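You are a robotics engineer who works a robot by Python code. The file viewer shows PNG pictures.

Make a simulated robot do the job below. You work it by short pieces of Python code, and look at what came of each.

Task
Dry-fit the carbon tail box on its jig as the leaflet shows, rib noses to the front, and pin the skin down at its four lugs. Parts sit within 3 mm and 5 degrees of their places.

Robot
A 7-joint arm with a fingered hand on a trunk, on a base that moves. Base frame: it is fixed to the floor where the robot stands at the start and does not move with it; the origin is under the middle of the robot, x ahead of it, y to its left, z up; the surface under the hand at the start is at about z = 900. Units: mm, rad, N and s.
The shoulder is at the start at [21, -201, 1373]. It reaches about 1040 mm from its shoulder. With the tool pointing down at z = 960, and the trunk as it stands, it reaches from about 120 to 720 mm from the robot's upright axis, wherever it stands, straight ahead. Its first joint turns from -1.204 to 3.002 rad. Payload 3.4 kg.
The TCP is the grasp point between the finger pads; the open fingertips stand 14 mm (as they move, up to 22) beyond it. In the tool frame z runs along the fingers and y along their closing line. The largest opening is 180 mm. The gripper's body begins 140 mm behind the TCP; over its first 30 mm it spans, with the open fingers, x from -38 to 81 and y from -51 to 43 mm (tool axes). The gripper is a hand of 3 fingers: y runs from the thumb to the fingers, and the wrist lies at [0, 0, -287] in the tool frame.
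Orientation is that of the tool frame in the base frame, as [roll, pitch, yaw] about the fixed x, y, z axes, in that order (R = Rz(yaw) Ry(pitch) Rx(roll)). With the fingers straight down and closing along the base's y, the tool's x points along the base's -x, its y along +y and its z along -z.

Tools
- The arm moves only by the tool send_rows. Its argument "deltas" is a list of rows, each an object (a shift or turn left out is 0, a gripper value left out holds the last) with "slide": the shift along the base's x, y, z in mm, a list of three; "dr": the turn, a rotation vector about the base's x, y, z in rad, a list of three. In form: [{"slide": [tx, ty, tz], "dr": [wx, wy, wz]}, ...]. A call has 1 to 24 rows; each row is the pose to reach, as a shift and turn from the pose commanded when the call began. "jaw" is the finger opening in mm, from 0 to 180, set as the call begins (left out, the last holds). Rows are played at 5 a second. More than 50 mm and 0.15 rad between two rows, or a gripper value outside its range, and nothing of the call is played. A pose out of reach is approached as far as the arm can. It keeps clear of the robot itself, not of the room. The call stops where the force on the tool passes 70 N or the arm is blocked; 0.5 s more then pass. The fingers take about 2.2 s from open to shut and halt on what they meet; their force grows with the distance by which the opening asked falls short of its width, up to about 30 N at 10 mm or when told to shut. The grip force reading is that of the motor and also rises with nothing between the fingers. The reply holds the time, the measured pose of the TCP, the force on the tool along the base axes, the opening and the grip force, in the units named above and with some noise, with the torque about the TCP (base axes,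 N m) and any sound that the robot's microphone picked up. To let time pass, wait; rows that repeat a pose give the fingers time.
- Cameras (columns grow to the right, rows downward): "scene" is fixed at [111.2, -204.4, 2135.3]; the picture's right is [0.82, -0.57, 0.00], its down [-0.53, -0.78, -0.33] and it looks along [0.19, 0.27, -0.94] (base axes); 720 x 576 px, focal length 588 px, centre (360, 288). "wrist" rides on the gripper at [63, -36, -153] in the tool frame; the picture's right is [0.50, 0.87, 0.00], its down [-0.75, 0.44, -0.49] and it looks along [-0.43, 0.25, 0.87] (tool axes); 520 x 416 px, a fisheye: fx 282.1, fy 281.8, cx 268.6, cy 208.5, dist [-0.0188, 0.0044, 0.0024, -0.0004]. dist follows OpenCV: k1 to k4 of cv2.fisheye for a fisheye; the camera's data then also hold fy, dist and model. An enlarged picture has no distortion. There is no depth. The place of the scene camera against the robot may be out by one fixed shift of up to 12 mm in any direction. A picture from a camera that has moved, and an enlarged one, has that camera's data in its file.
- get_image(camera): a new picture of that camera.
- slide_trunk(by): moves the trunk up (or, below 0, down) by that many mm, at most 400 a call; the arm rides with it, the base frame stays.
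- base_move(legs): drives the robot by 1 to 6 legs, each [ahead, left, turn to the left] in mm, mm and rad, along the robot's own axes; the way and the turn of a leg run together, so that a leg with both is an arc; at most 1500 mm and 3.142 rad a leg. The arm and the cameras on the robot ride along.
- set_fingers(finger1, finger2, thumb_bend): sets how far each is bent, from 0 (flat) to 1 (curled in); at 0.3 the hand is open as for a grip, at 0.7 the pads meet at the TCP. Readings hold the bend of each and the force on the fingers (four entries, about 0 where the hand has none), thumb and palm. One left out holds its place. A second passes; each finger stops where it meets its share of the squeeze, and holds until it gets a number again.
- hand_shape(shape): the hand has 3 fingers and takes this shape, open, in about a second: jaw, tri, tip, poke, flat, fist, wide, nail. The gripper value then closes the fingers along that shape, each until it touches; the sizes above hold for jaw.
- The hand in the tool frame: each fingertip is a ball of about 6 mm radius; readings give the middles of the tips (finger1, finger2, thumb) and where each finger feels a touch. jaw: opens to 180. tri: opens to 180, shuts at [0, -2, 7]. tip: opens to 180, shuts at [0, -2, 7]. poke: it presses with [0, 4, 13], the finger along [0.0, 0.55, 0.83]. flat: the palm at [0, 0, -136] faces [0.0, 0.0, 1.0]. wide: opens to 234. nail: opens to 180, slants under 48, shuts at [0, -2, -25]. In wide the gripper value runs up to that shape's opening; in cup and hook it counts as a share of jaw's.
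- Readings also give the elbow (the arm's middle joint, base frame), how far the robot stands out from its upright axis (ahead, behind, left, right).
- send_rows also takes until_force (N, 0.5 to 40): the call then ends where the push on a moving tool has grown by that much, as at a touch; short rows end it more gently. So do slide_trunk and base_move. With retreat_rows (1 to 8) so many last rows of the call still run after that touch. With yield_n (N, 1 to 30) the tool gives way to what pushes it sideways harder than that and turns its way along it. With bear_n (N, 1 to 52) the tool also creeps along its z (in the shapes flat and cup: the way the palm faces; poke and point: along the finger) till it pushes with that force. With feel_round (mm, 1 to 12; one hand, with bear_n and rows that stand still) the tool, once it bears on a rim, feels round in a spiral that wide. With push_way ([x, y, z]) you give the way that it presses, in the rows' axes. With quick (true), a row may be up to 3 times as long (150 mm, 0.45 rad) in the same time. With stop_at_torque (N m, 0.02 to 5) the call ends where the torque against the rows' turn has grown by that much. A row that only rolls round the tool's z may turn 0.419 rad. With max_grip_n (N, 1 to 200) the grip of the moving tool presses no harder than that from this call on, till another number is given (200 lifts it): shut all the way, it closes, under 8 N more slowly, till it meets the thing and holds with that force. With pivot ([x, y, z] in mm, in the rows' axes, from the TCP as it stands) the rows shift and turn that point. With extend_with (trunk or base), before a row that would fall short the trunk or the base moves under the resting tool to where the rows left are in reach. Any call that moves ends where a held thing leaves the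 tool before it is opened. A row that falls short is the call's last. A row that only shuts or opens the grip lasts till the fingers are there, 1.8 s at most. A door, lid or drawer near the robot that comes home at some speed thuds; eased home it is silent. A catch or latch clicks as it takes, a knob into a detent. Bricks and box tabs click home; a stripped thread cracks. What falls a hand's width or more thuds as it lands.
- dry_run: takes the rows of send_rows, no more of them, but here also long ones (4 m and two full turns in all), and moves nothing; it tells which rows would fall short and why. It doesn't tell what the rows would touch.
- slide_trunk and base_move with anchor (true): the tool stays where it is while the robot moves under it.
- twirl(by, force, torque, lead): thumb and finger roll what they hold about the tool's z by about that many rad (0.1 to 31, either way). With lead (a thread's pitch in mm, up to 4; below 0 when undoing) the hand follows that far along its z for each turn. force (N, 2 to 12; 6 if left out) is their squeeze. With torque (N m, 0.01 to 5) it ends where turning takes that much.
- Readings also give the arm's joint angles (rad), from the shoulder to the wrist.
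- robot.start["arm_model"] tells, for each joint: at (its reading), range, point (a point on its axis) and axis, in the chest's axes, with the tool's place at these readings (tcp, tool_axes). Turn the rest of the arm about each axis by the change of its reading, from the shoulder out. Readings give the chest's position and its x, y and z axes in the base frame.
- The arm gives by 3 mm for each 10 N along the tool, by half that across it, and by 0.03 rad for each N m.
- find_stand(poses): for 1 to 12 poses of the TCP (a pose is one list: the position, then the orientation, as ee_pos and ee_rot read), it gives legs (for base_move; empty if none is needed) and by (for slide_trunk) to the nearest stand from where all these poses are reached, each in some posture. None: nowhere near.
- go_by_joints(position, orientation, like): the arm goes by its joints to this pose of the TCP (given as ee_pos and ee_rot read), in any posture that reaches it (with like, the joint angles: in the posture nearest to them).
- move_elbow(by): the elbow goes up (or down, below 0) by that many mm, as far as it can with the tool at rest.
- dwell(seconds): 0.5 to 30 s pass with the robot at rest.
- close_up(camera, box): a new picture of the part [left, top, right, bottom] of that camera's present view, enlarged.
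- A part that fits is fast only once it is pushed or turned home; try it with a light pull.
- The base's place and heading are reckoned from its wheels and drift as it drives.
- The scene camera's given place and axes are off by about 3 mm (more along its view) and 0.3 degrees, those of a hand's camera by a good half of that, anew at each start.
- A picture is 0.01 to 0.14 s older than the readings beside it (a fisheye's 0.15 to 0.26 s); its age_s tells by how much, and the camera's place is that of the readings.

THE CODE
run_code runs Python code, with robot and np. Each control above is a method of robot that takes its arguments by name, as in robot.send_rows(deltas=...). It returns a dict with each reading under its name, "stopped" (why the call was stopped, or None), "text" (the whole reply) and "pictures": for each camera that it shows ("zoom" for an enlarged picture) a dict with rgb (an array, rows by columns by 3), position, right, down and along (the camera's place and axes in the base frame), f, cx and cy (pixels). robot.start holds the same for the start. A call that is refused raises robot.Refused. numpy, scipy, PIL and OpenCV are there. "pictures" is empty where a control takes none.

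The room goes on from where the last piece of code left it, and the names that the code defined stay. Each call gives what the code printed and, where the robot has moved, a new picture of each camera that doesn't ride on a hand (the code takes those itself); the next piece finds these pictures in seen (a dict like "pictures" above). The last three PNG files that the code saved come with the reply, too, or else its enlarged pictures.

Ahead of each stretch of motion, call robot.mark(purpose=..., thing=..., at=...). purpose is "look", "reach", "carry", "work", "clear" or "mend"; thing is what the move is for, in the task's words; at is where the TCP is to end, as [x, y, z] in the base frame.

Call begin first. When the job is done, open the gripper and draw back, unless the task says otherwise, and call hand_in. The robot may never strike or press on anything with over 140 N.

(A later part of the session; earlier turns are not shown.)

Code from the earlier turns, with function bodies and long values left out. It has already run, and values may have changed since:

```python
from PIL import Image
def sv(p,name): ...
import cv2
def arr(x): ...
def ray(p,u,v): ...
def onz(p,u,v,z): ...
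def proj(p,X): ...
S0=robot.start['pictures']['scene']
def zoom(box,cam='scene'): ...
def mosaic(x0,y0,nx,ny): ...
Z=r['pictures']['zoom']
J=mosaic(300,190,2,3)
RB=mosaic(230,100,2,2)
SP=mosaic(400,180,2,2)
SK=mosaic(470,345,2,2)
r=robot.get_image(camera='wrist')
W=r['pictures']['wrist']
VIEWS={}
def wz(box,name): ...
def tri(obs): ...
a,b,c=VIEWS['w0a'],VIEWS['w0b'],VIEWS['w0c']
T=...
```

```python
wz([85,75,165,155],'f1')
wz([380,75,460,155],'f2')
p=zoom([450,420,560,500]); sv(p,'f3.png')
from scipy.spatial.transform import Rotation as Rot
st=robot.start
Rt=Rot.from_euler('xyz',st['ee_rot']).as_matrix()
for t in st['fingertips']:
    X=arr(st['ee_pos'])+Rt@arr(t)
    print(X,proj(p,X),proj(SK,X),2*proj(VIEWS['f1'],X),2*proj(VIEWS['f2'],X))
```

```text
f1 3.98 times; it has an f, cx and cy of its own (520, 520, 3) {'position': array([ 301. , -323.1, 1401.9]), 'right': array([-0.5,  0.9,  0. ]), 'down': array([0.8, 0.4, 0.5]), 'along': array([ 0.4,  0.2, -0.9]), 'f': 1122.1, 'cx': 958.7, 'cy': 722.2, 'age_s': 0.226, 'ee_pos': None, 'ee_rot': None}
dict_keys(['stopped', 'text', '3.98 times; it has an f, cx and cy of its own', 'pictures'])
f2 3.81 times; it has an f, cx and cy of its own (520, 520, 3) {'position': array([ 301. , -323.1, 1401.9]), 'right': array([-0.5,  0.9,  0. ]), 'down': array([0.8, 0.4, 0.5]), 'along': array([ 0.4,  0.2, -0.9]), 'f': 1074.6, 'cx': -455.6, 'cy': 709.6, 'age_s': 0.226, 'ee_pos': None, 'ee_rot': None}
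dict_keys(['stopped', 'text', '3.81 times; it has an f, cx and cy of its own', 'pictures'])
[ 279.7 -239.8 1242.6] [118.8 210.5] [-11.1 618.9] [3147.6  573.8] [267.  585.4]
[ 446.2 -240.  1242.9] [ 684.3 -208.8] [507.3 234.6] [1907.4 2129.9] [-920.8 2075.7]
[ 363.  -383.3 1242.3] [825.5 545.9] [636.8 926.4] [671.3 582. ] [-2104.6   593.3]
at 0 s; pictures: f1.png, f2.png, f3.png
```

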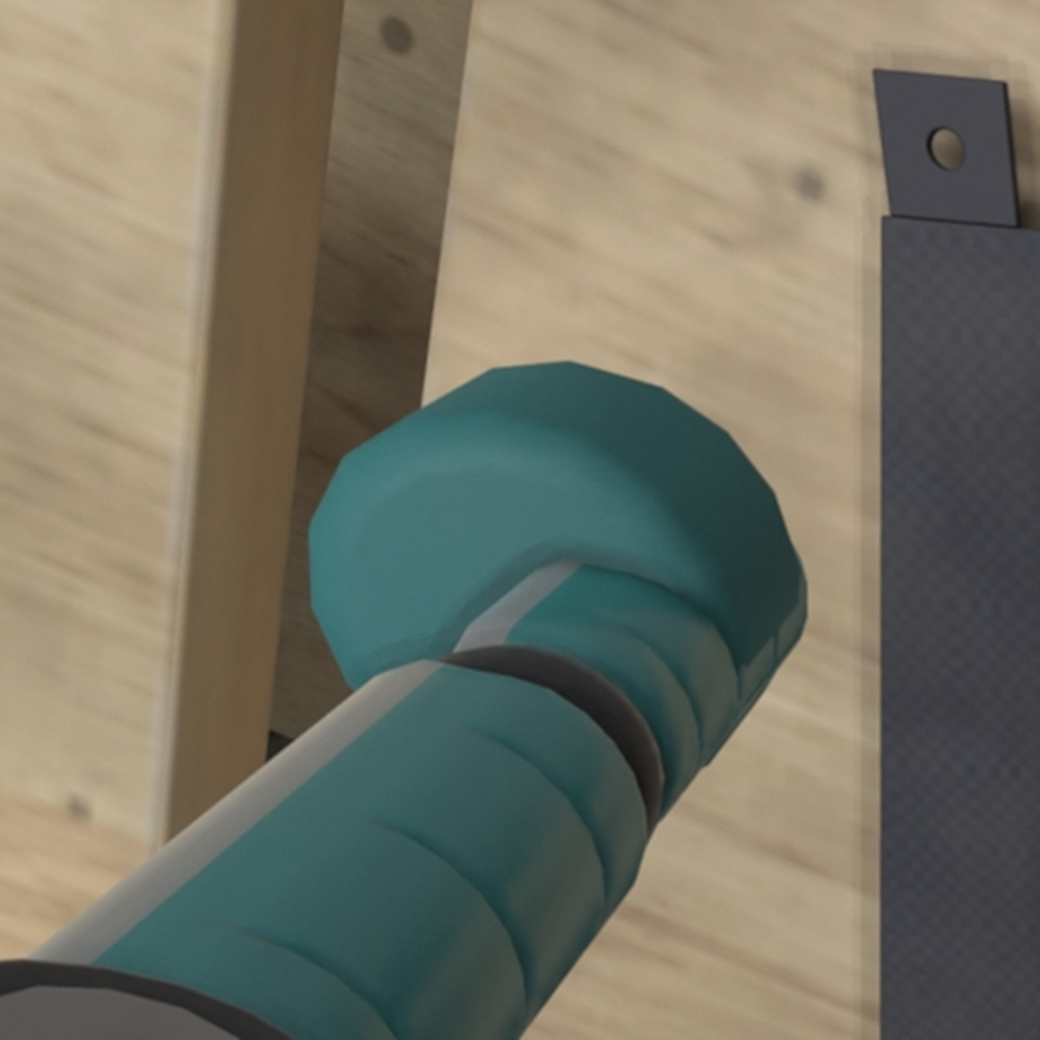

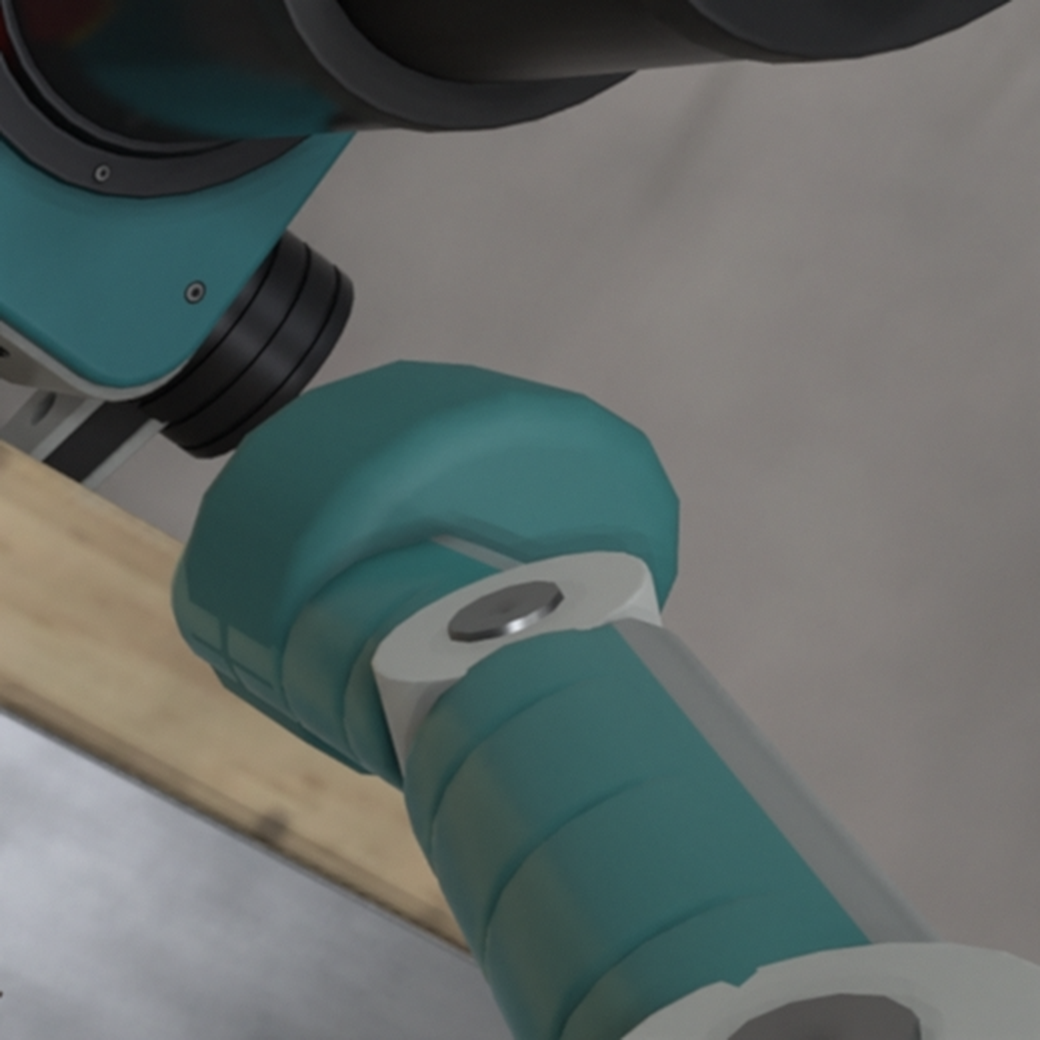

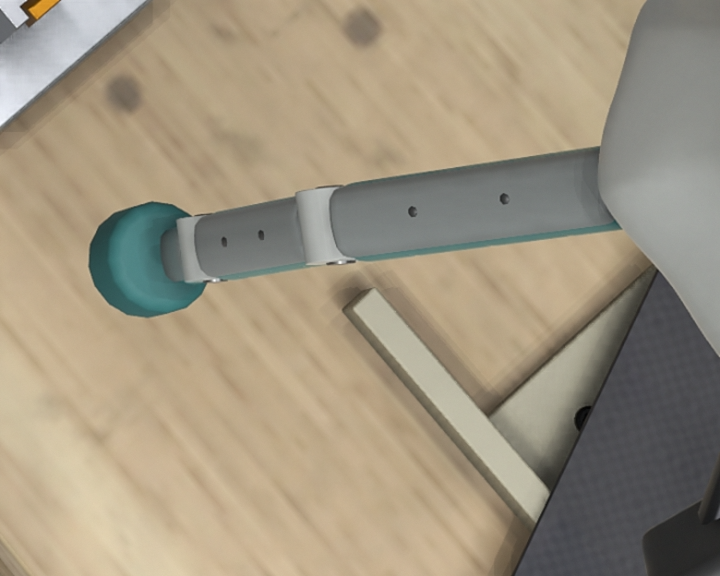

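```python
def height(p,bot,top,z0):
    B=onz(p,*bot,z0); d=ray(p,*top); o=arr(p['position'])
    t=((B-o)[:2]@d[:2])/(d[:2]@d[:2]); X=o+t*d
    return B,X,X[2]-z0
print('postRL',height(J,(528,407),(533,356),912))
print('postRL',height(J,(471,343),(473,291),912))
print('postRR',height(J,(1014,1165),(1039,1140),912))
print('postRR',height(J,(1080,1241),(1108,1217),912))
print('postFL',height(J,(296,580),(294,536),912))
print('spar rear',height(SP,(797,910),(838,870),904))
print('spar rear',height(SP,(195,282),(208,225),904))
print('spar front',height(SP,(261,229),(277,170),904))
print('spar front',height(SP,(851,851),(893,808),904))
def rect(p,z,x0,x1,y0,y1,s=4,name=None,grid=10):
    # top view: up=+x, left=+y
    xs=np.arange(x1,x0,-1/s)-0.5/s; ys=np.arange(y1,y0,-1/s)-0.5/s
    X,Y=np.meshgrid(xs,ys,indexing='ij')
    uv=proj(p,np.stack([X,Y,np.full_like(X,z)],-1))-0.5
    im=cv2.remap(np.ascontiguousarray(p['rgb']),uv[...,0].astype(np.float32),uv[...,1].astype(np.float32),cv2.INTER_CUBIC)
    if name: Image.fromarray(im).save(name)
    return im
rect(J,912,240,680,-240,260,3,'top.png');
```

```text
postRL (array([449.5, 175.7, 912. ]), array([449.2, 176. , 960.2]), np.float64(48.19051060257061))
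postRL (array([446.9, 209.2, 912. ]), array([446.4, 209.6, 959.4]), np.float64(47.363212351996026))
postRR (array([ 423.4, -152.1,  912. ]), array([ 423.4, -152.3,  959.3]), np.float64(47.28862247366578))
postRR (array([ 425.8, -185.8,  912. ]), array([ 425.8, -185.6,  961.1]), np.float64(49.05882435045169))
postFL (array([339.2, 168.1, 912. ]), array([339.3, 168.1, 958.6]), np.float64(46.592873942130154))
spar rear (array([ 609.6, -140.3,  904. ]), array([ 609.6, -140.1,  956. ]), np.float64(51.97423772619504))
spar rear (array([580.8, 182.6, 904. ]), array([580.3, 183.2, 952.6]), np.float64(48.58258134516427))
spar front (array([615.4, 186.1, 904. ]), array([615. , 186.6, 953.1]), np.float64(49.06289631453478))
spar front (array([ 640.1, -134.4,  904. ]), array([ 640. , -133.8,  956. ]), np.float64(52.00283881106361))
at 0 s; pictures: top.png
```

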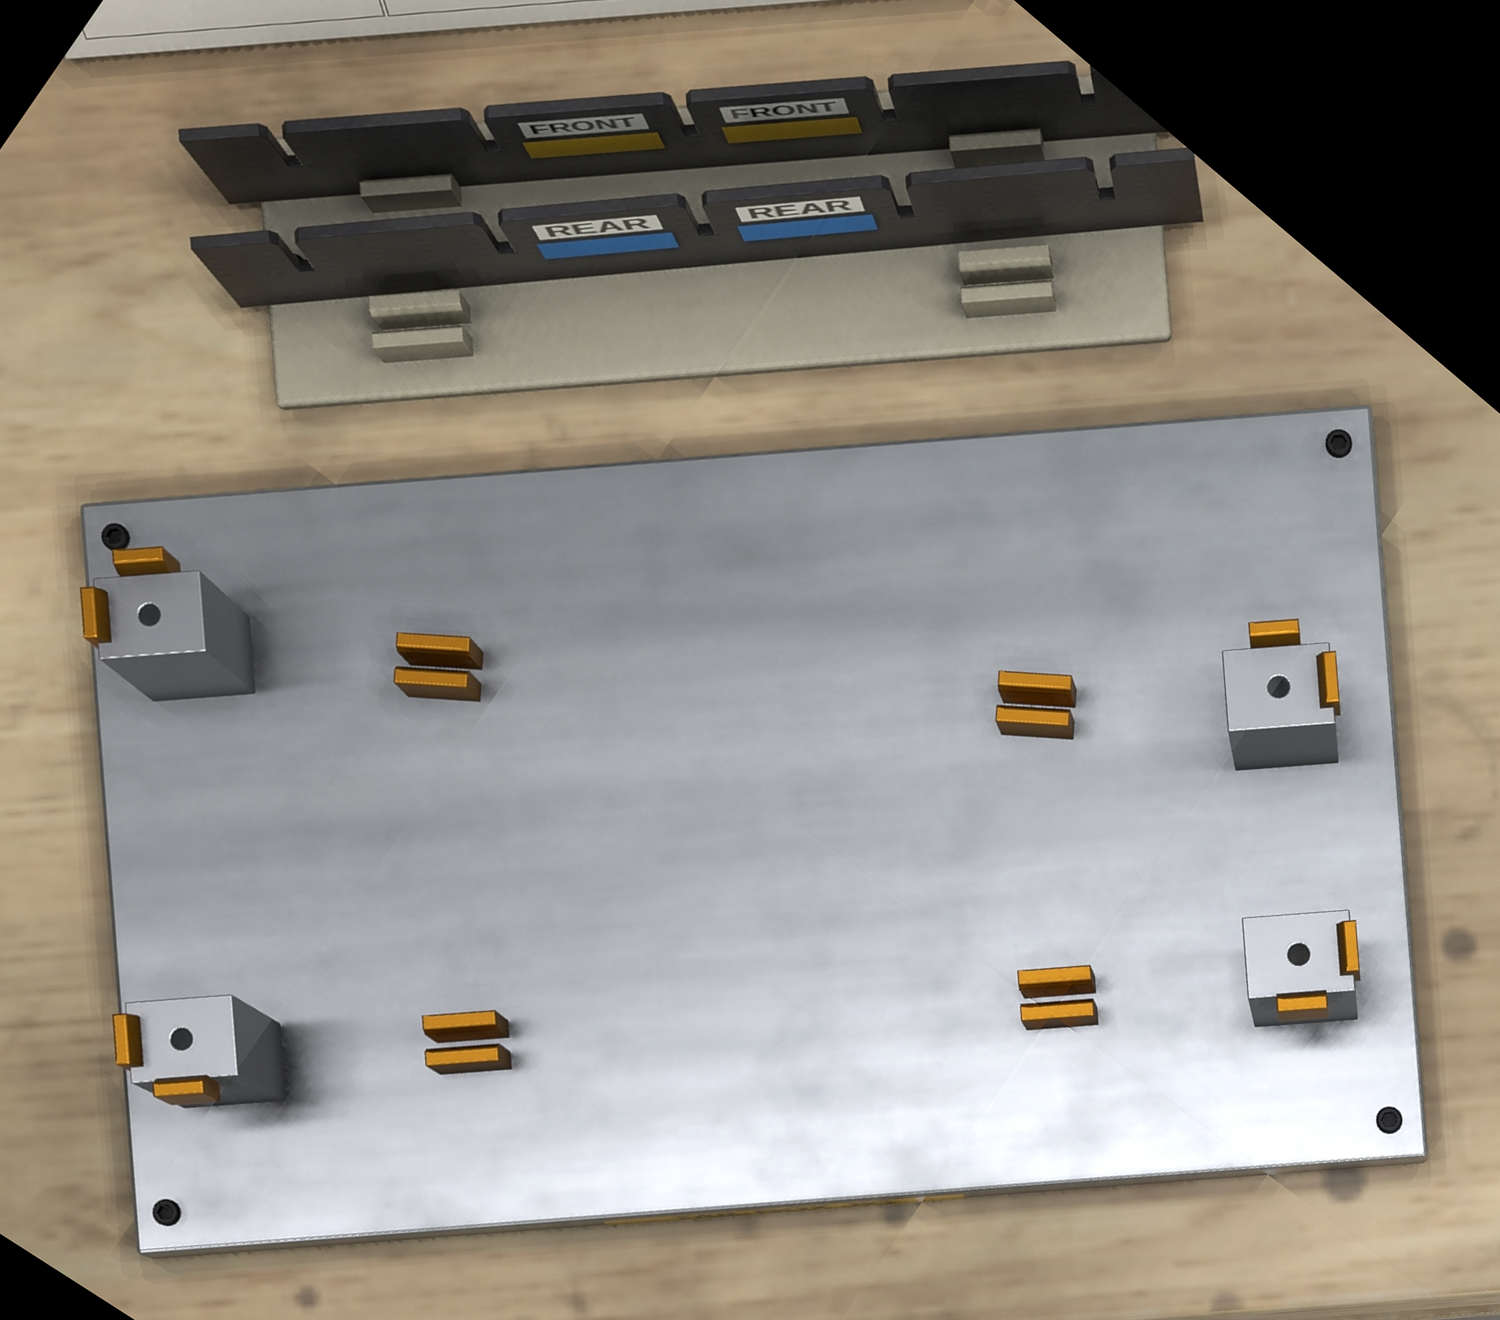

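```python
p=zoom([120,160,420,520]); sv(p,'floor.png')
for n,(u,v,z) in dict(wheelL=(338,385,120),wheelR=(398,470,120),legA=(258,274,0),legB=(287,307,0),edge=(197,184,900),edge2=(470,533,900)).items(): print(n,onz(S0,u,v,z))
for n,(u,v) in dict(p1=(751,153),p2=(832,238),p3=(914,324),p4=(998,413)).items(): print(n,onz(RB,u,v,965))
for n,(u,v) in dict(r2=(247,715),r5=(346,648),r4=(444,578),r1=(539,510),r3=(634,444)).items(): print(n,onz(RB,u,v,935))
for n,(u,v) in dict(h1=(790,111),h2=(1158,311),h3=(346,1054)).items(): print(n,onz(SK,u,v,925))
def Rdown(yaw):  # yaw: turn about base z from the start orientation (tool y along +y)
    return Rot.from_euler('z',yaw).as_matrix()@np.diag([-1.,1,-1])
def pose(p,yaw): return list(map(float,p))+list(map(float,Rot.from_matrix(Rdown(yaw)).as_euler('xyz')))
d=np.radians
P=[pose((595,20,945),d(95)),pose((630,25,945),d(95)),pose((330,0,950),d(94)),pose((290,380,945),d(94)),pose((480,400,945),d(94)),pose((380,130,950),d(184)),pose((360,-130,950),d(184)),pose((520,-380,935),d(25)),pose((590,470,950),d(94)),pose((590,470,1050),d(94)),pose((330,-175,990),d(94))]
print(robot.find_stand(poses=P)['text'])
```

```text
wheelL [253.  134.8 120. ]
wheelR [ 259.4 -208.6  120. ]
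legA [246.3 690.4   0. ]
legB [267.4 512.6   0. ]
edge [188.9 591.6 900. ]
edge2 [ 248.8 -381.3  900. ]
p1 [565.8 475.4 965. ]
p2 [569.8 425.8 965. ]
p3 [573.7 376.5 965. ]
p4 [577.4 326.6 965. ]
r2 [280.6 395.2 935. ]
r5 [326.3 397.9 935. ]
r4 [373.  401.9 935. ]
r1 [419.  405.8 935. ]
r3 [465.2 409.2 935. ]
h1 [ 675.  -275.8  925. ]
h2 [ 731.3 -398.8  925. ]
h3 [ 350.5 -423.1  925. ]
legs: [[-75.0, 150.0, 0.0], [0.0, 0.0, 1.047]]
by: -100.0
at 0 s; pictures: scene, floor.png
```

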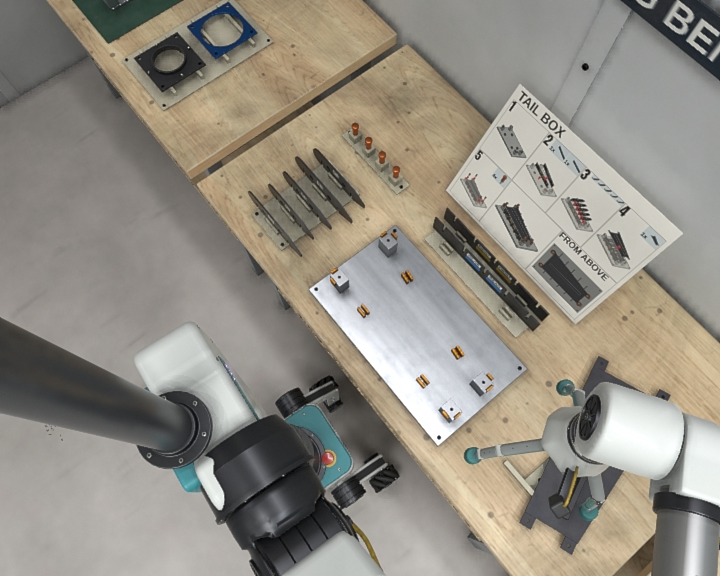

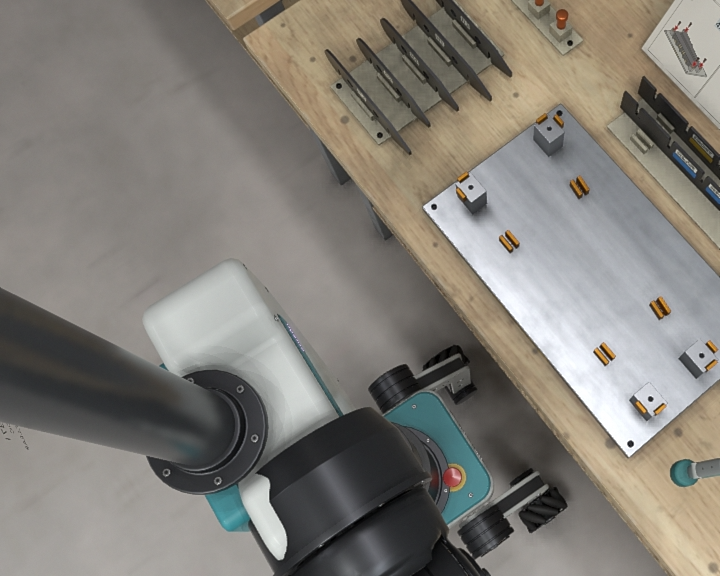

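```python
from scipy.optimize import least_squares
AM=robot.start['arm_model']
q0=arr(AM['at']); PT=arr(AM['point']); AX=arr(AM['axis']); AX/=np.linalg.norm(AX,axis=1)[:,None]; RG=arr(AM['range'])
TC=arr(AM['tcp']); TA=arr(AM['tool_axes']).T
def fk(q):
    R=np.eye(3);t=np.zeros(3);pts=[]
    for i in range(7):
        pts.append(R@PT[i]+t)
        Ri=Rot.from_rotvec(AX[i]*(q[i]-q0[i])).as_matrix()
        t=R@(PT[i]-Ri@PT[i])+t; R=R@Ri
    return R@TC+t,R@TA,np.array(pts)
def ik(p,R,chest,head=0,qi=None):
    Rc=Rot.from_euler('z',head).as_matrix()
    pl=Rc.T@(arr(p)-arr(chest)); Rl=Rc.T@R
    qi=q0 if qi is None else qi
    mid=RG.mean(1);hw=(RG[:,1]-RG[:,0])/2
    def f(q):
        a,b,_=fk(q)
        return np.r_[a-pl,300*Rot.from_matrix(b@Rl.T).as_rotvec(),3*((q-mid)/hw)**3]
    s=least_squares(f,np.clip(qi,RG[:,0]+.02,RG[:,1]-.02),bounds=(RG[:,0]+.01,RG[:,1]-.01))
    a,b,pts=fk(s.x)
    return s.x,np.linalg.norm(s.fun[:6]),Rc@pts[3]+arr(chest)
np.set_printoptions(precision=2)
TP=[((595,20,945),95),((630,25,945),95),((330,0,950),94),((280,395,945),94),((465,410,945),94),((465,410,1020),94),((380,130,950),184),((360,-130,950),184),((520,-380,935),25),((566,475,960),94),((566,475,1030),94),((330,-175,990),94)]
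for chest,head in [((4,215,1373),0),((4,215,1273),0),((4,100,1323),0.7),((4,0,1323),1.0)]:
    print(chest,head)
    for p,y in TP:
        qi=q0.copy(); qi[6]=2.2-d(y)+head+0.5
        q,e,el=ik(p,Rdown(d(y)),chest,head,qi); print('  ',p,y,q,round(e,1),el.round())
```

```text
(4, 215, 1373) 0
   (595, 20, 945) 95 [-1.14  2.56  0.48  1.52 -0.99  0.73  0.4 ] 47.6 [ 332. -179. 1487.]
   (630, 25, 945) 95 [-1.14  2.56  0.48  1.48 -0.95  0.72  0.35] 67.7 [ 332. -179. 1487.]
   (330, 0, 950) 94 [-1.05  2.33  0.47  2.19 -1.67  0.8   1.14] 0.1 [ 274. -248. 1488.]
   (280, 395, 945) 94 [-1.14  2.56  0.88  2.27 -1.49  0.65  1.44] 217.6 [ 334. -170. 1497.]
   (465, 410, 945) 94 [-1.14  2.56  0.85  2.   -1.32  0.62  1.11] 237.5 [ 334. -171. 1496.]
   (465, 410, 1020) 94 [-1.14  2.56  0.98  1.98 -1.29  0.74  1.13] 208.2 [ 334. -169. 1499.]
   (380, 130, 950) 184 [-1.14  2.56  0.67  2.06 -1.51  0.77 -0.36] 34.5 [ 334. -174. 1491.]
   (360, -130, 950) 184 [-0.81  2.07  0.16  2.01 -1.51  0.8  -0.98] 0.0 [ 179. -314. 1483.]
   (520, -380, 935) 25 [-1.14  2.3  -0.12  1.1  -0.28  0.78  0.51] 0.2 [ 266. -268. 1453.]
   (566, 475, 960) 94 [-1.14  2.56  0.88  1.89 -1.22  0.58  0.97] 300.4 [ 334. -170. 1496.]
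   (566, 475, 1030) 94 [-1.14  2.56  0.98  1.86 -1.21  0.68  0.99] 275.4 [ 334. -169. 1499.]
   (330, -175, 990) 94 [-0.22  1.76 -0.19  2.06 -1.6   1.11  0.43] 0.0 [  67. -358. 1435.]
(4, 215, 1273) 0
   (595, 20, 945) 95 [-1.14  2.56  0.7   1.4  -1.05  1.06  0.43] 3.7 [ 334. -174. 1392.]
   (630, 25, 945) 95 [-1.14  2.56  0.69  1.36 -1.01  1.03  0.38] 25.2 [ 334. -174. 1392.]
   (330, 0, 950) 94 [-0.77  2.22  0.48  2.27 -1.44  0.98  0.98] 0.0 [ 213. -275. 1432.]
   (280, 395, 945) 94 [-1.14  2.56  1.09  2.26 -1.38  0.82  1.46] 179.6 [ 334. -167. 1402.]
   (465, 410, 945) 94 [-1.14  2.56  1.03  1.97 -1.28  0.79  1.14] 200.2 [ 334. -168. 1401.]
   (465, 410, 1020) 94 [-1.14  2.56  1.16  1.94 -1.23  0.93  1.15] 181.9 [ 333. -166. 1405.]
   (380, 130, 950) 184 [-1.07  2.55  0.86  2.07 -1.37  1.02 -0.37] 0.1 [ 323. -173. 1417.]
   (360, -130, 950) 184 [-0.44  1.96  0.1   2.08 -1.41  1.08 -1.06] 0.0 [ 114. -333. 1399.]
   (520, -380, 935) 25 [-0.91  2.15  0.08  1.11 -0.73  1.03  0.74] 0.1 [ 210. -298. 1383.]
   (566, 475, 960) 94 [-1.14  2.56  1.03  1.85 -1.2   0.72  1.  ] 266.6 [ 334. -168. 1401.]
   (566, 475, 1030) 94 [-1.14  2.56  1.14  1.82 -1.19  0.83  1.01] 250.9 [ 333. -167. 1404.]
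   (330, -175, 990) 94 [ 0.09  1.92 -0.33  2.11 -1.37  1.19  0.35] 0.0 [  41. -343. 1402.]
(4, 100, 1323) 0.7
   (595, 20, 945) 95 [-0.58  1.94  0.04  1.78 -1.33  0.97  0.87] 0.0 [ 452. -243. 1427.]
   (630, 25, 945) 95 [-0.68  2.01  0.09  1.67 -1.21  0.93  0.76] 0.0 [ 465. -218. 1436.]
   (330, 0, 950) 94 [-0.41  2.15 -0.25  2.5  -1.75  0.72  1.67] 16.1 [ 435. -216. 1502.]
   (280, 395, 945) 94 [-1.14  2.56  0.88  2.05 -1.39  0.83  1.91] 103.1 [ 505.   18. 1447.]
   (465, 410, 945) 94 [-1.14  2.56  0.75  1.7  -1.2   0.85  1.47] 71.7 [ 506.   16. 1443.]
   (465, 410, 1020) 94 [-1.14  2.56  0.92  1.64 -1.2   1.07  1.49] 45.6 [ 504.   18. 1448.]
   (380, 130, 950) 184 [-0.89  2.24  0.44  2.29 -1.6   0.89  0.23] 0.1 [ 493. -123. 1462.]
   (360, -130, 950) 184 [ 0.61  2.2  -1.37  2.44 -1.71  0.77 -0.59] 0.1 [ 270. -359. 1496.]
   (520, -380, 935) 25 [-0.92  0.74  1.32  1.6  -2.04  1.79  1.04] 0.0 [ 168. -385. 1160.]
   (566, 475, 960) 94 [-1.14  2.56  0.73  1.49 -1.06  0.83  1.23] 112.6 [ 506.   16. 1443.]
   (566, 475, 1030) 94 [-1.14  2.56  0.87  1.42 -1.09  1.01  1.24] 91.2 [ 505.   18. 1446.]
   (330, -175, 990) 94 [ 0.73  2.47 -1.54  2.48 -1.55  0.75  0.64] 0.1 [ 168. -359. 1536.]
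(4, 0, 1323) 1.0
   (595, 20, 945) 95 [-0.6   1.29  0.56  1.86 -1.8   1.58  1.05] 0.0 [ 476. -317. 1236.]
   (630, 25, 945) 95 [-0.53  1.36  0.46  1.74 -1.76  1.53  0.98] 0.0 [ 491. -303. 1254.]
   (330, 0, 950) 94 [-0.49  2.2  -0.19  2.5  -1.74  0.69  2.01] 25.2 [ 512. -150. 1507.]
   (280, 395, 945) 94 [-1.14  2.56  0.81  1.86 -1.3   0.85  1.98] 73.6 [ 508.   69. 1445.]
   (465, 410, 945) 94 [-1.14  2.56  0.62  1.5  -1.05  0.88  1.5 ] 36.6 [ 511.   66. 1440.]
   (465, 410, 1020) 94 [-1.14  2.56  0.79  1.42 -1.09  1.12  1.51] 9.7 [ 508.   69. 1444.]
   (380, 130, 950) 184 [-0.82  2.18  0.36  2.27 -1.58  0.89  0.41] 0.0 [ 538.  -99. 1461.]
   (360, -130, 950) 184 [ 0.54  2.25 -1.45  2.5  -1.75  0.66 -0.29] 18.5 [ 385. -354. 1515.]
   (520, -380, 935) 25 [-0.75  2.25 -1.42  1.81 -2.03 -0.71  2.83] 0.1 [ 526. -135. 1482.]
   (566, 475, 960) 94 [-1.14  2.56  0.56  1.28 -0.88  0.87  1.22] 75.4 [ 512.   65. 1439.]
   (566, 475, 1030) 94 [-1.14  2.56  0.7   1.18 -0.94  1.07  1.24] 53.8 [ 509.   67. 1442.]
   (330, -175, 990) 94 [ 0.78  2.56 -1.72  2.5  -1.51  0.71  0.76] 35.7 [ 260. -401. 1538.]
at 0 s; pictures: none, as the robot has not moved
```

```python
import time
KX=[np.array([[0,-a[2],a[1]],[a[2],0,-a[0]],[-a[1],a[0],0]]) for a in AX]; KK=[k@k for k in KX]
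def fkb(Q):
    n=len(Q);R=np.tile(np.eye(3),(n,1,1));t=np.zeros((n,3));pts=np.zeros((n,7,3));ax=np.zeros((n,7,3))
    for i in range(7):
        pts[:,i]=R@PT[i]+t; ax[:,i]=R@AX[i]
        th=(Q[:,i]-q0[i])[:,None,None]
        Ri=np.eye(3)+np.sin(th)*KX[i]+(1-np.cos(th))*KK[i]
        t=np.einsum('nij,nj->ni',R,PT[i]-Ri@PT[i])+t; R=R@Ri
    return R@TC+t,R@TA,pts,ax
def ikb(Pl,Rl,Q,it=60):
    for k in range(it):
        p,R,pts,ax=fkb(Q)
        e=np.c_[(Pl-p)/300,Rot.from_matrix(Rl@R.transpose(0,2,1)).as_rotvec()]
        Jm=np.concatenate([np.cross(ax,p[:,None]-pts)/300,ax],2).transpose(0,2,1)
        Ji=Jm.transpose(0,2,1)@np.linalg.inv(Jm@Jm.transpose(0,2,1)+1e-3*np.eye(6))
        g=0.15*(np.exp(np.clip(-(Q-RG[:,0])/0.15,-30,1))-np.exp(np.clip(-(RG[:,1]-Q)/0.15,-30,1)))*(k<it-5)
        dq=np.einsum('nij,nj->ni',Ji,e)+g-np.einsum('nij,nj->ni',Ji@Jm,g)
        Q=Q+dq*np.minimum(1,0.3/(np.abs(dq).max(1,keepdims=True)+1e-9))
    p,R,pts,ax=fkb(Q)
    m=np.minimum(Q-RG[:,0],RG[:,1]-Q).min(1)-np.linalg.norm(Pl-p,axis=1)/20
    return Q,m,pts
TP=[((595,20,945),95),((630,25,945),95),((630,25,1030),95),((330,0,950),94),((280,395,945),94),((465,410,945),94),((465,410,1040),94),((380,130,950),184),((360,-130,950),184),((520,-380,935),25),((520,-380,1030),25),((566,475,960),94),((566,475,1030),94),((330,-175,990),94),((330,185,990),94)]
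def evalstand(bx,by,h,z):
    Rc=Rot.from_euler('z',h).as_matrix(); c=np.array([bx,by,z])+Rc@[4,-6,0]
    Pl=np.array([Rc.T@(arr(p)-c) for p,y in TP]); Rl=np.array([Rc.T@Rdown(d(y)) for p,y in TP])
    Q=np.tile(q0,(len(TP),1)); Q[:,6]=[2.2-d(y)+h for p,y in TP]
    Q,m,pts=ikb(Pl,Rl,Q); return Q,m,pts@Rc.T+c
t0=time.time(); res=[]
for bx in (-100,-50,0,50):
  for by in (50,125,200):
    for h in (0.8,1.0,1.2,1.4,1.57):
      for z in (1173,1248,1323):
        Q,m,_=evalstand(bx,by,h,z); res.append((m.min(),bx,by,h,z,m.argmin()))
res.sort(reverse=True); print(time.time()-t0)
for x in res[:25]: print(x)
```

```text
11.03846549987793
(np.float64(0.059687168399736035), -100, 200, 1.0, 1323, np.int64(13))
(np.float64(0.04027147546526845), -100, 200, 1.2, 1323, np.int64(14))
(np.float64(0.029859441290973194), -100, 125, 1.2, 1323, np.int64(10))
(np.float64(0.014037379277588797), -100, 50, 1.4, 1323, np.int64(10))
(np.float64(-0.016097736808639355), -100, 200, 0.8, 1248, np.int64(10))
(np.float64(-0.028387168500744964), -50, 200, 1.0, 1323, np.int64(14))
(np.float64(-0.03125912105093961), -100, 50, 1.2, 1323, np.int64(11))
(np.float64(-0.035171311077884404), -50, 125, 1.0, 1323, np.int64(3))
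(np.float64(-0.040921295835852266), -50, 200, 0.8, 1323, np.int64(11))
(np.float64(-0.04156506332596569), -50, 200, 0.8, 1248, np.int64(10))
(np.float64(-0.045949961890777116), -50, 125, 1.2, 1323, np.int64(3))
(np.float64(-0.05087957558224581), -100, 200, 1.0, 1248, np.int64(10))
(np.float64(-0.05111313298288486), -100, 125, 1.0, 1323, np.int64(11))
(np.float64(-0.05915852481101621), -100, 125, 1.0, 1248, np.int64(10))
(np.float64(-0.0702804097850492), -50, 125, 1.0, 1248, np.int64(10))
(np.float64(-0.0772789099400064), -100, 50, 1.2, 1248, np.int64(10))
(np.float64(-0.07759104153377426), -50, 50, 1.0, 1248, np.int64(11))
(np.float64(-0.08136325313665996), -50, 50, 1.2, 1323, np.int64(3))
(np.float64(-0.08463761450483412), -100, 200, 0.8, 1323, np.int64(11))
(np.float64(-0.08969341326639282), 0, 200, 0.8, 1323, np.int64(4))
(np.float64(-0.11122809846376946), 0, 200, 0.8, 1248, np.int64(3))
(np.float64(-0.12748026655402592), -100, 50, 1.0, 1248, np.int64(11))
(np.float64(-0.13882141549113483), -50, 125, 0.8, 1248, np.int64(11))
(np.float64(-0.14501858166194567), -50, 50, 1.0, 1323, np.int64(11))
(np.float64(-0.14774982547194593), -100, 200, 0.8, 1173, np.int64(10))
at 0 s; pictures: none, as the robot has not moved
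```

```python
res=[]
for bx in (-220,-180,-140,-100):
  for by in (100,150,200,250,300):
    for h in (0.7,0.85,1.0,1.15,1.3):
      for z in (1230,1280,1330,1373):
        Q,m,_=evalstand(bx,by,h,z); res.append((round(m.min(),3),bx,by,h,z,int(m.argmin()),round(np.sort(m)[:5].mean(),2)))
res.sort(reverse=True)
for x in res[:20]: print(x)
Q,m,pts=evalstand(*res[0][1:5])
for a_,b_,c_,e_ in zip(TP,Q,m,pts): print(a_,b_,round(c_,2),e_[3].round())
```

```text
(np.float64(0.097), -140, 150, 1.3, 1373, 10, np.float64(0.14))
(np.float64(0.083), -100, 200, 1.15, 1373, 14, np.float64(0.12))
(np.float64(0.082), -100, 250, 1.0, 1373, 11, np.float64(0.13))
(np.float64(0.08), -100, 300, 0.85, 1330, 13, np.float64(0.12))
(np.float64(0.078), -140, 200, 1.15, 1373, 11, np.float64(0.13))
(np.float64(0.077), -100, 150, 1.3, 1373, 14, np.float64(0.12))
(np.float64(0.075), -140, 250, 1.0, 1330, 13, np.float64(0.11))
(np.float64(0.072), -100, 100, 1.3, 1373, 11, np.float64(0.1))
(np.float64(0.069), -100, 250, 1.0, 1330, 13, np.float64(0.1))
(np.float64(0.069), -100, 200, 1.0, 1330, 13, np.float64(0.09))
(np.float64(0.066), -140, 200, 1.15, 1330, 13, np.float64(0.1))
(np.float64(0.066), -140, 150, 1.15, 1330, 11, np.float64(0.09))
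(np.float64(0.057), -100, 250, 1.15, 1373, 10, np.float64(0.11))
(np.float64(0.056), -100, 200, 1.15, 1330, 14, np.float64(0.08))
(np.float64(0.051), -100, 200, 1.3, 1373, 14, np.float64(0.1))
(np.float64(0.048), -100, 150, 1.15, 1330, 10, np.float64(0.09))
(np.float64(0.045), -180, 150, 1.3, 1373, 11, np.float64(0.11))
(np.float64(0.044), -140, 150, 1.3, 1330, 10, np.float64(0.09))
(np.float64(0.044), -140, 100, 1.3, 1330, 10, np.float64(0.09))
(np.float64(0.039), -100, 150, 1.3, 1330, 10, np.float64(0.07))
((595, 20, 945), 95) [-0.84  0.73  1.29  1.44 -2.12  1.73  0.28] 0.28 [ 279. -142. 1192.]
((630, 25, 945), 95) [-0.81  0.82  1.26  1.3  -2.13  1.7   0.23] 0.3 [ 306. -124. 1202.]
((630, 25, 1030), 95) [-0.92  0.88  1.42  1.35 -2.06  1.84  0.27] 0.17 [ 319. -133. 1239.]
((330, 0, 950), 94) [-0.99  0.11  1.36  2.25 -2.11  1.84  0.44] 0.17 [  46. -203. 1160.]
((280, 395, 945), 94) [-0.84  2.06  0.19  2.05 -1.57  0.81  1.96] 0.32 [ 425.  181. 1478.]
((465, 410, 945), 94) [-0.77  1.87  0.13  1.58 -1.31  0.93  1.29] 0.38 [ 439.  120. 1439.]
((465, 410, 1040), 94) [-0.41  1.7   0.16  1.64 -1.46  1.31  1.33] 0.7 [ 439.   65. 1416.]
((380, 130, 950), 184) [-0.93  0.54  1.09  2.18 -2.07  1.79 -0.69] 0.22 [ 208. -178. 1176.]
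((360, -130, 950), 184) [-0.98  0.03  1.59  1.98 -2.11  1.84 -1.55] 0.17 [  18. -201. 1160.]
((520, -380, 935), 25) [-0.97  0.56  2.    0.78 -2.47  1.67  0.47] 0.18 [ 211. -197. 1211.]
((520, -380, 1030), 25) [-1.06  0.59  2.14  0.89 -2.49  1.86  0.49] 0.1 [ 214. -210. 1240.]
((566, 475, 960), 94) [-1.03  2.17  0.03  1.17 -0.64  0.85  0.8 ] 0.13 [ 418.  228. 1462.]
((566, 475, 1030), 94) [-0.87  2.06  0.18  1.18 -0.91  1.06  0.92] 0.28 [ 426.  184. 1472.]
((330, -175, 990), 94) [-1.03 -0.04  1.72  1.98 -2.04  1.89 -0.08] 0.12 [ -12. -208. 1180.]
((330, 185, 990), 94) [-0.95  0.72  1.03  2.33 -1.97  1.81  1.22] 0.18 [ 267. -159. 1205.]
at 0 s; pictures: none, as the robot has not moved
```

```python
for s in [(-100,220,1.1,1373),(-110,230,1.1,1373),(-90,230,1.1,1373),(-110,200,1.2,1373),(-110,230,1.08,1340)]:
    Q,m,pts=evalstand(*s); print(s,m)
Q,m,pts=evalstand(-110,220,1.12,1373)
for a_,b_,c_,e_ in zip(TP,Q,m,pts): print(a_,b_,round(c_,2),e_[3].round())
bl=onz(Z,89,266,902); br=onz(Z,387,574,902); print(bl,br,np.linalg.norm(bl-br))
for z in (1050,1080,1110,1140):
    tl=onz(Z,260,20,z); tr=onz(Z,635,364,z); print(z,tl,tr,np.linalg.norm(tl-tr),np.linalg.norm(tl-bl))
```

```text
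(-100, 220, 1.1, 1373) [0.3  0.33 0.19 0.16 0.18 0.27 0.53 0.22 0.17 0.22 0.14 0.12 0.25 0.12 0.09]
(-110, 230, 1.1, 1373) [0.3  0.33 0.2  0.17 0.21 0.29 0.56 0.22 0.17 0.21 0.12 0.13 0.26 0.12 0.11]
(-90, 230, 1.1, 1373) [0.29 0.31 0.18 0.16 0.18 0.3  0.57 0.21 0.17 0.21 0.13 0.15 0.28 0.12 0.06]
(-110, 200, 1.2, 1373) [0.27 0.3  0.17 0.16 0.26 0.37 0.71 0.21 0.17 0.19 0.1  0.17 0.32 0.12 0.1 ]
(-110, 230, 1.08, 1340) [0.26 0.29 0.15 0.13 0.29 0.36 0.6  0.19 0.13 0.2  0.1  0.17 0.29 0.08 0.09]
((595, 20, 945), 95) [-0.82  0.8   1.18  1.48 -2.08  1.71  0.24] 0.3 [ 273. -131. 1198.]
((630, 25, 945), 95) [-0.78  0.89  1.14  1.35 -2.08  1.68  0.21] 0.33 [ 302. -116. 1209.]
((630, 25, 1030), 95) [-0.89  0.95  1.31  1.41 -2.    1.81  0.25] 0.19 [ 314. -125. 1245.]
((330, 0, 950), 94) [-0.99  0.14  1.34  2.26 -2.11  1.84  0.31] 0.17 [  21. -163. 1160.]
((280, 395, 945), 94) [-0.94  2.23  0.29  2.17 -1.65  0.74  2.09] 0.21 [ 441.  215. 1495.]
((465, 410, 945), 94) [-0.86  2.04  0.16  1.72 -1.29  0.82  1.32] 0.3 [ 454.  143. 1469.]
((465, 410, 1040), 94) [-0.59  1.89  0.22  1.78 -1.36  1.15  1.34] 0.57 [ 448.   82. 1466.]
((380, 130, 950), 184) [-0.93  0.57  1.04  2.23 -2.07  1.78 -0.77] 0.22 [ 184. -163. 1178.]
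((360, -130, 950), 184) [-0.97  0.11  1.55  1.96 -2.11  1.83 -1.66] 0.17 [  12. -162. 1161.]
((520, -380, 935), 25) [-0.94  0.71  1.93  0.68 -2.47  1.63  0.38] 0.21 [ 228. -171. 1225.]
((520, -380, 1030), 25) [-1.03  0.73  2.09  0.8  -2.51  1.83  0.4 ] 0.13 [ 228. -182. 1251.]
((566, 475, 960), 94) [-1.03  2.26  0.12  1.32 -0.76  0.8   0.88] 0.13 [ 444.  228. 1477.]
((566, 475, 1030), 94) [-0.89  2.16  0.24  1.35 -0.96  1.01  0.98] 0.26 [ 446.  186. 1491.]
((330, -175, 990), 94) [-1.03  0.06  1.69  1.94 -2.04  1.89 -0.2 ] 0.12 [ -14. -168. 1180.]
((330, 185, 990), 94) [-0.95  0.74  0.98  2.4  -1.97  1.81  1.15] 0.11 [ 243. -154. 1207.]
[665.33 241.1  902.  ] [ 697.92 -179.83  902.  ] 422.1875393645631
1050 [ 898.57  307.42 1050.  ] [ 935.08 -161.94 1050.  ] 470.7778375665808 284.08394091673745
1080 [ 876.81  293.28 1080.  ] [ 912.3  -163.11 1080.  ] 457.7645369796486 281.29725966561455
1110 [ 855.04  279.13 1110.  ] [ 889.53 -164.29 1110.  ] 444.7512363927166 284.078049366518
1140 [ 833.28  264.98 1140.  ] [ 866.75 -165.46 1140.  ] 431.73793580578445 292.2674374546186
at 0 s; pictures: none, as the robot has not moved
```

```python
robot.mark(purpose='reach',thing='spars, ribs, skin and pins of the tail box',at=[297,432,1249])
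r=robot.base_move(legs=[[26,250,1.17]])
print(r['text'])
r=robot.get_image(camera='wrist'); W=r['pictures']['wrist']
Image.fromarray(W['rgb']).resize((1040,832),Image.LANCZOS).save('w.png')
print(r['text'],r.keys())
```

```text
time: 3.5
ee_pos: [297.2, 435.2, 1249.4]
ee_rot: [3.138, -0.002, -1.965]
contact_force: [0.2, 0.0, -0.9]
moment: [0.0, 0.0, -0.03]
opening: 180.1
gripper_force: 0.1
shape: jaw
bend: [0.3, 0.3, 0.3]
finger forces: [0.0, 0.0, 0.2, 0.1, 0.0, 0.0]
fingertips: [[83.6, 48.1, 7.1], [-82.9, 48.0, 6.6], [0.2, -95.3, 7.0]]
joint angles: [-0.255, 2.101, 0.442, 2.061, -1.054, 1.452, 2.218]
elbow: [415.7, 102.1, 1566.0]
trunk travel left (down, up): [-479.0, 64.0]
robot x, y, heading: [-113.2, 209.3, 1.181]
stands out: [456.0, 278.0, 265.0, 620.0]
chest position: [-102.4, 210.5, 1373.2]
chest axes: [[0.3833, 0.9236, -0.0038], [-0.9236, 0.3833, 0.0051], [0.0062, 0.0015, 1.0]]
taken dict_keys(['stopped', 'text', 'taken', 'pictures'])
at 3 s; pictures: scene, w.png
```

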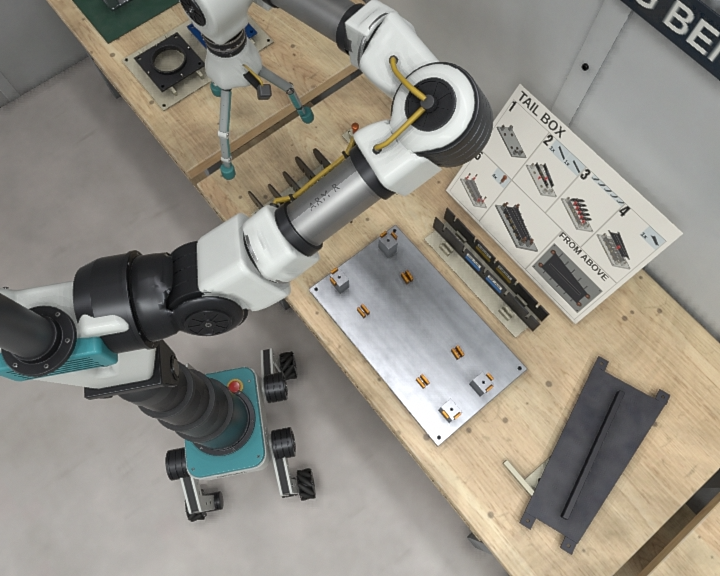

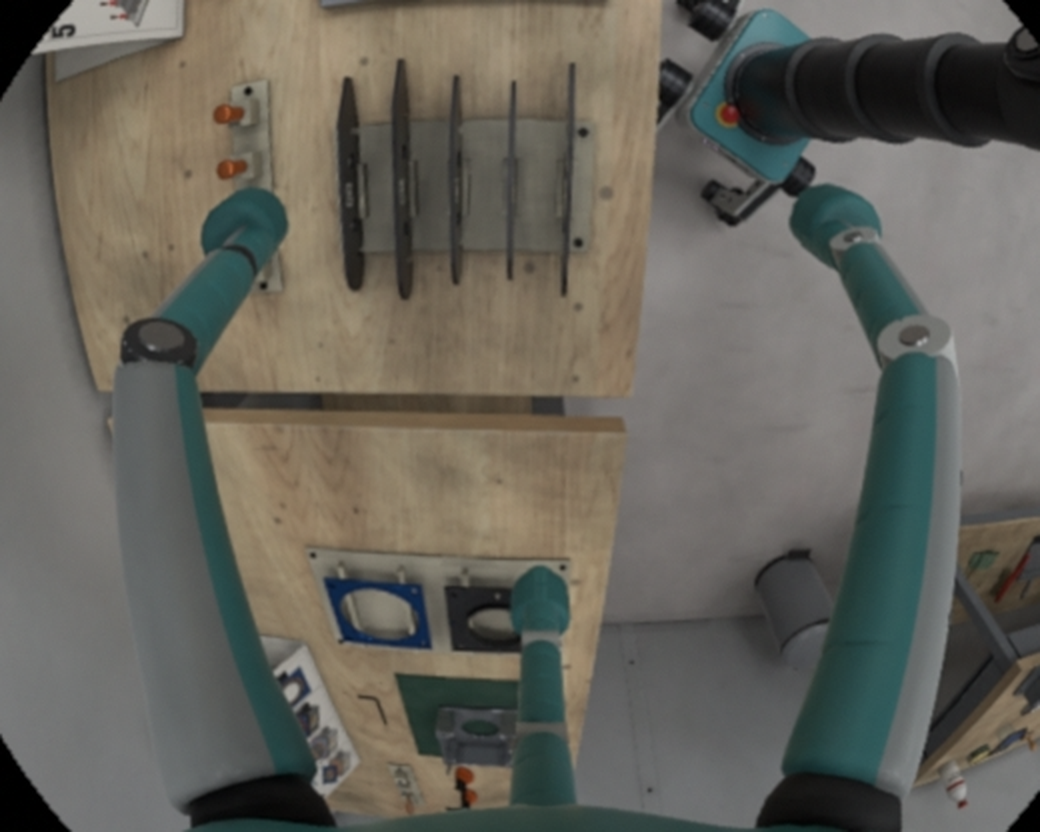

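```python
SK=mosaic(480,350,2,3); sv(SK,'skin.png')
def fish(W,X):
    dd=arr(X)-arr(W['position']); x,y,z=dd@arr(W['right']),dd@arr(W['down']),dd@arr(W['along'])
    rr=np.hypot(x,y); th=np.arctan2(rr,z); k=W['dist']
    td=th*(1+k[0]*th**2+k[1]*th**4+k[2]*th**6+k[3]*th**8)
    return np.stack([W['cx']+W['f']*td*x/(rr+1e-9),W['cy']+W['fy']*td*y/(rr+1e-9)],-1)
def wzoom(box):
    return robot.close_up(camera='wrist',box=[int(round(b)) for b in box])['pictures']['zoom']
def show(p,name,s=2):
    im=Image.fromarray(p['rgb'] if isinstance(p,dict) else p); im.resize((int(im.width*s),int(im.height*s)),Image.LANCZOS).save(name)
w1a=wzoom([160,20,310,160]); show(w1a,'w1a.png')
w1b=wzoom([70,25,170,155]); show(w1b,'w1b.png')
W1=W
```

```text
Traceback (most recent call last):
  File "code15", line 2, in <module>
    SK=mosaic(480,350,2,3); sv(SK,'skin.png')
  File "code2", line 21, in mosaic
    p=zoom([x0+120*i,y0+96*j,x0+120*(i+1),y0+96*(j+1)])
  File "code2", line 16, in zoom
    return robot.close_up(camera=cam,box=[int(b) for b in box])['pictures']['zoom']
           ~~~~~~~~~~~~~~^^^^^^^^^^^^^^^^^^^^^^^^^^^^^^^^^^^^^^
Refused: 638 is not a number from 0 to 576
at 3 s; pictures: 040_zoom.png, 041_zoom.png
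```

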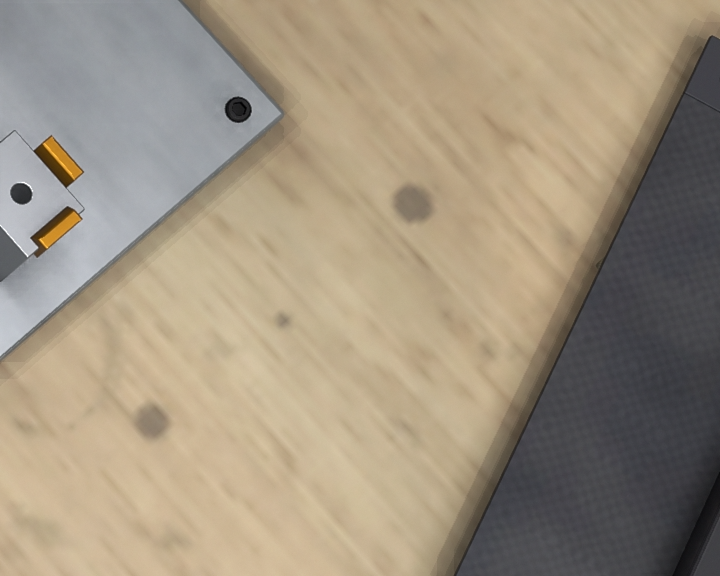

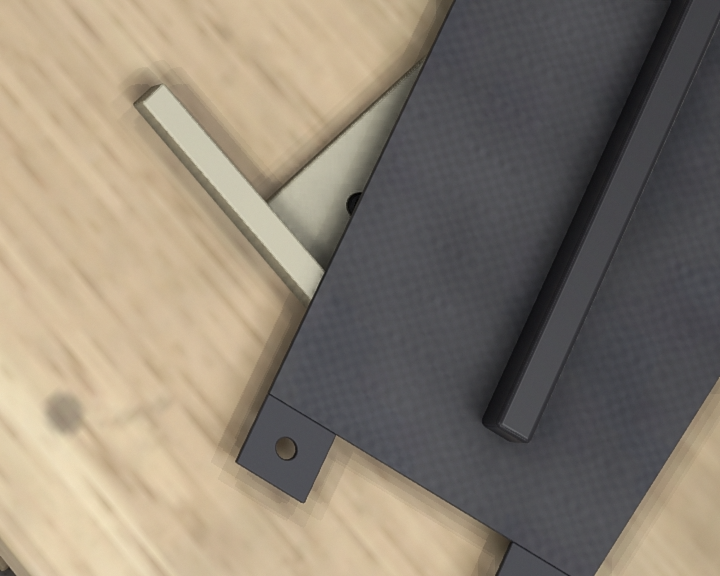

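```python
SK=mosaic(480,288,2,3); sv(SK,'skin.png')
def fish(W,X):
    dd=arr(X)-arr(W['position']); x,y,z=dd@arr(W['right']),dd@arr(W['down']),dd@arr(W['along'])
    rr=np.hypot(x,y); th=np.arctan2(rr,z); k=W['dist']
    td=th*(1+k[0]*th**2+k[1]*th**4+k[2]*th**6+k[3]*th**8)
    return np.stack([W['cx']+W['f']*td*x/(rr+1e-9),W['cy']+W['fy']*td*y/(rr+1e-9)],-1)
def wzoom(box):
    return robot.close_up(camera='wrist',box=[int(round(b)) for b in box])['pictures']['zoom']
def show(p,name,s=2):
    im=Image.fromarray(p['rgb'] if isinstance(p,dict) else p); im.resize((int(im.width*s),int(im.height*s)),Image.LANCZOS).save(name)
w1a=wzoom([160,20,310,160]); show(w1a,'w1a.png')
w1b=wzoom([70,25,170,155]); show(w1b,'w1b.png')
W1=W
```

```text
at 3 s; pictures: skin.png, w1a.png, w1b.png
```

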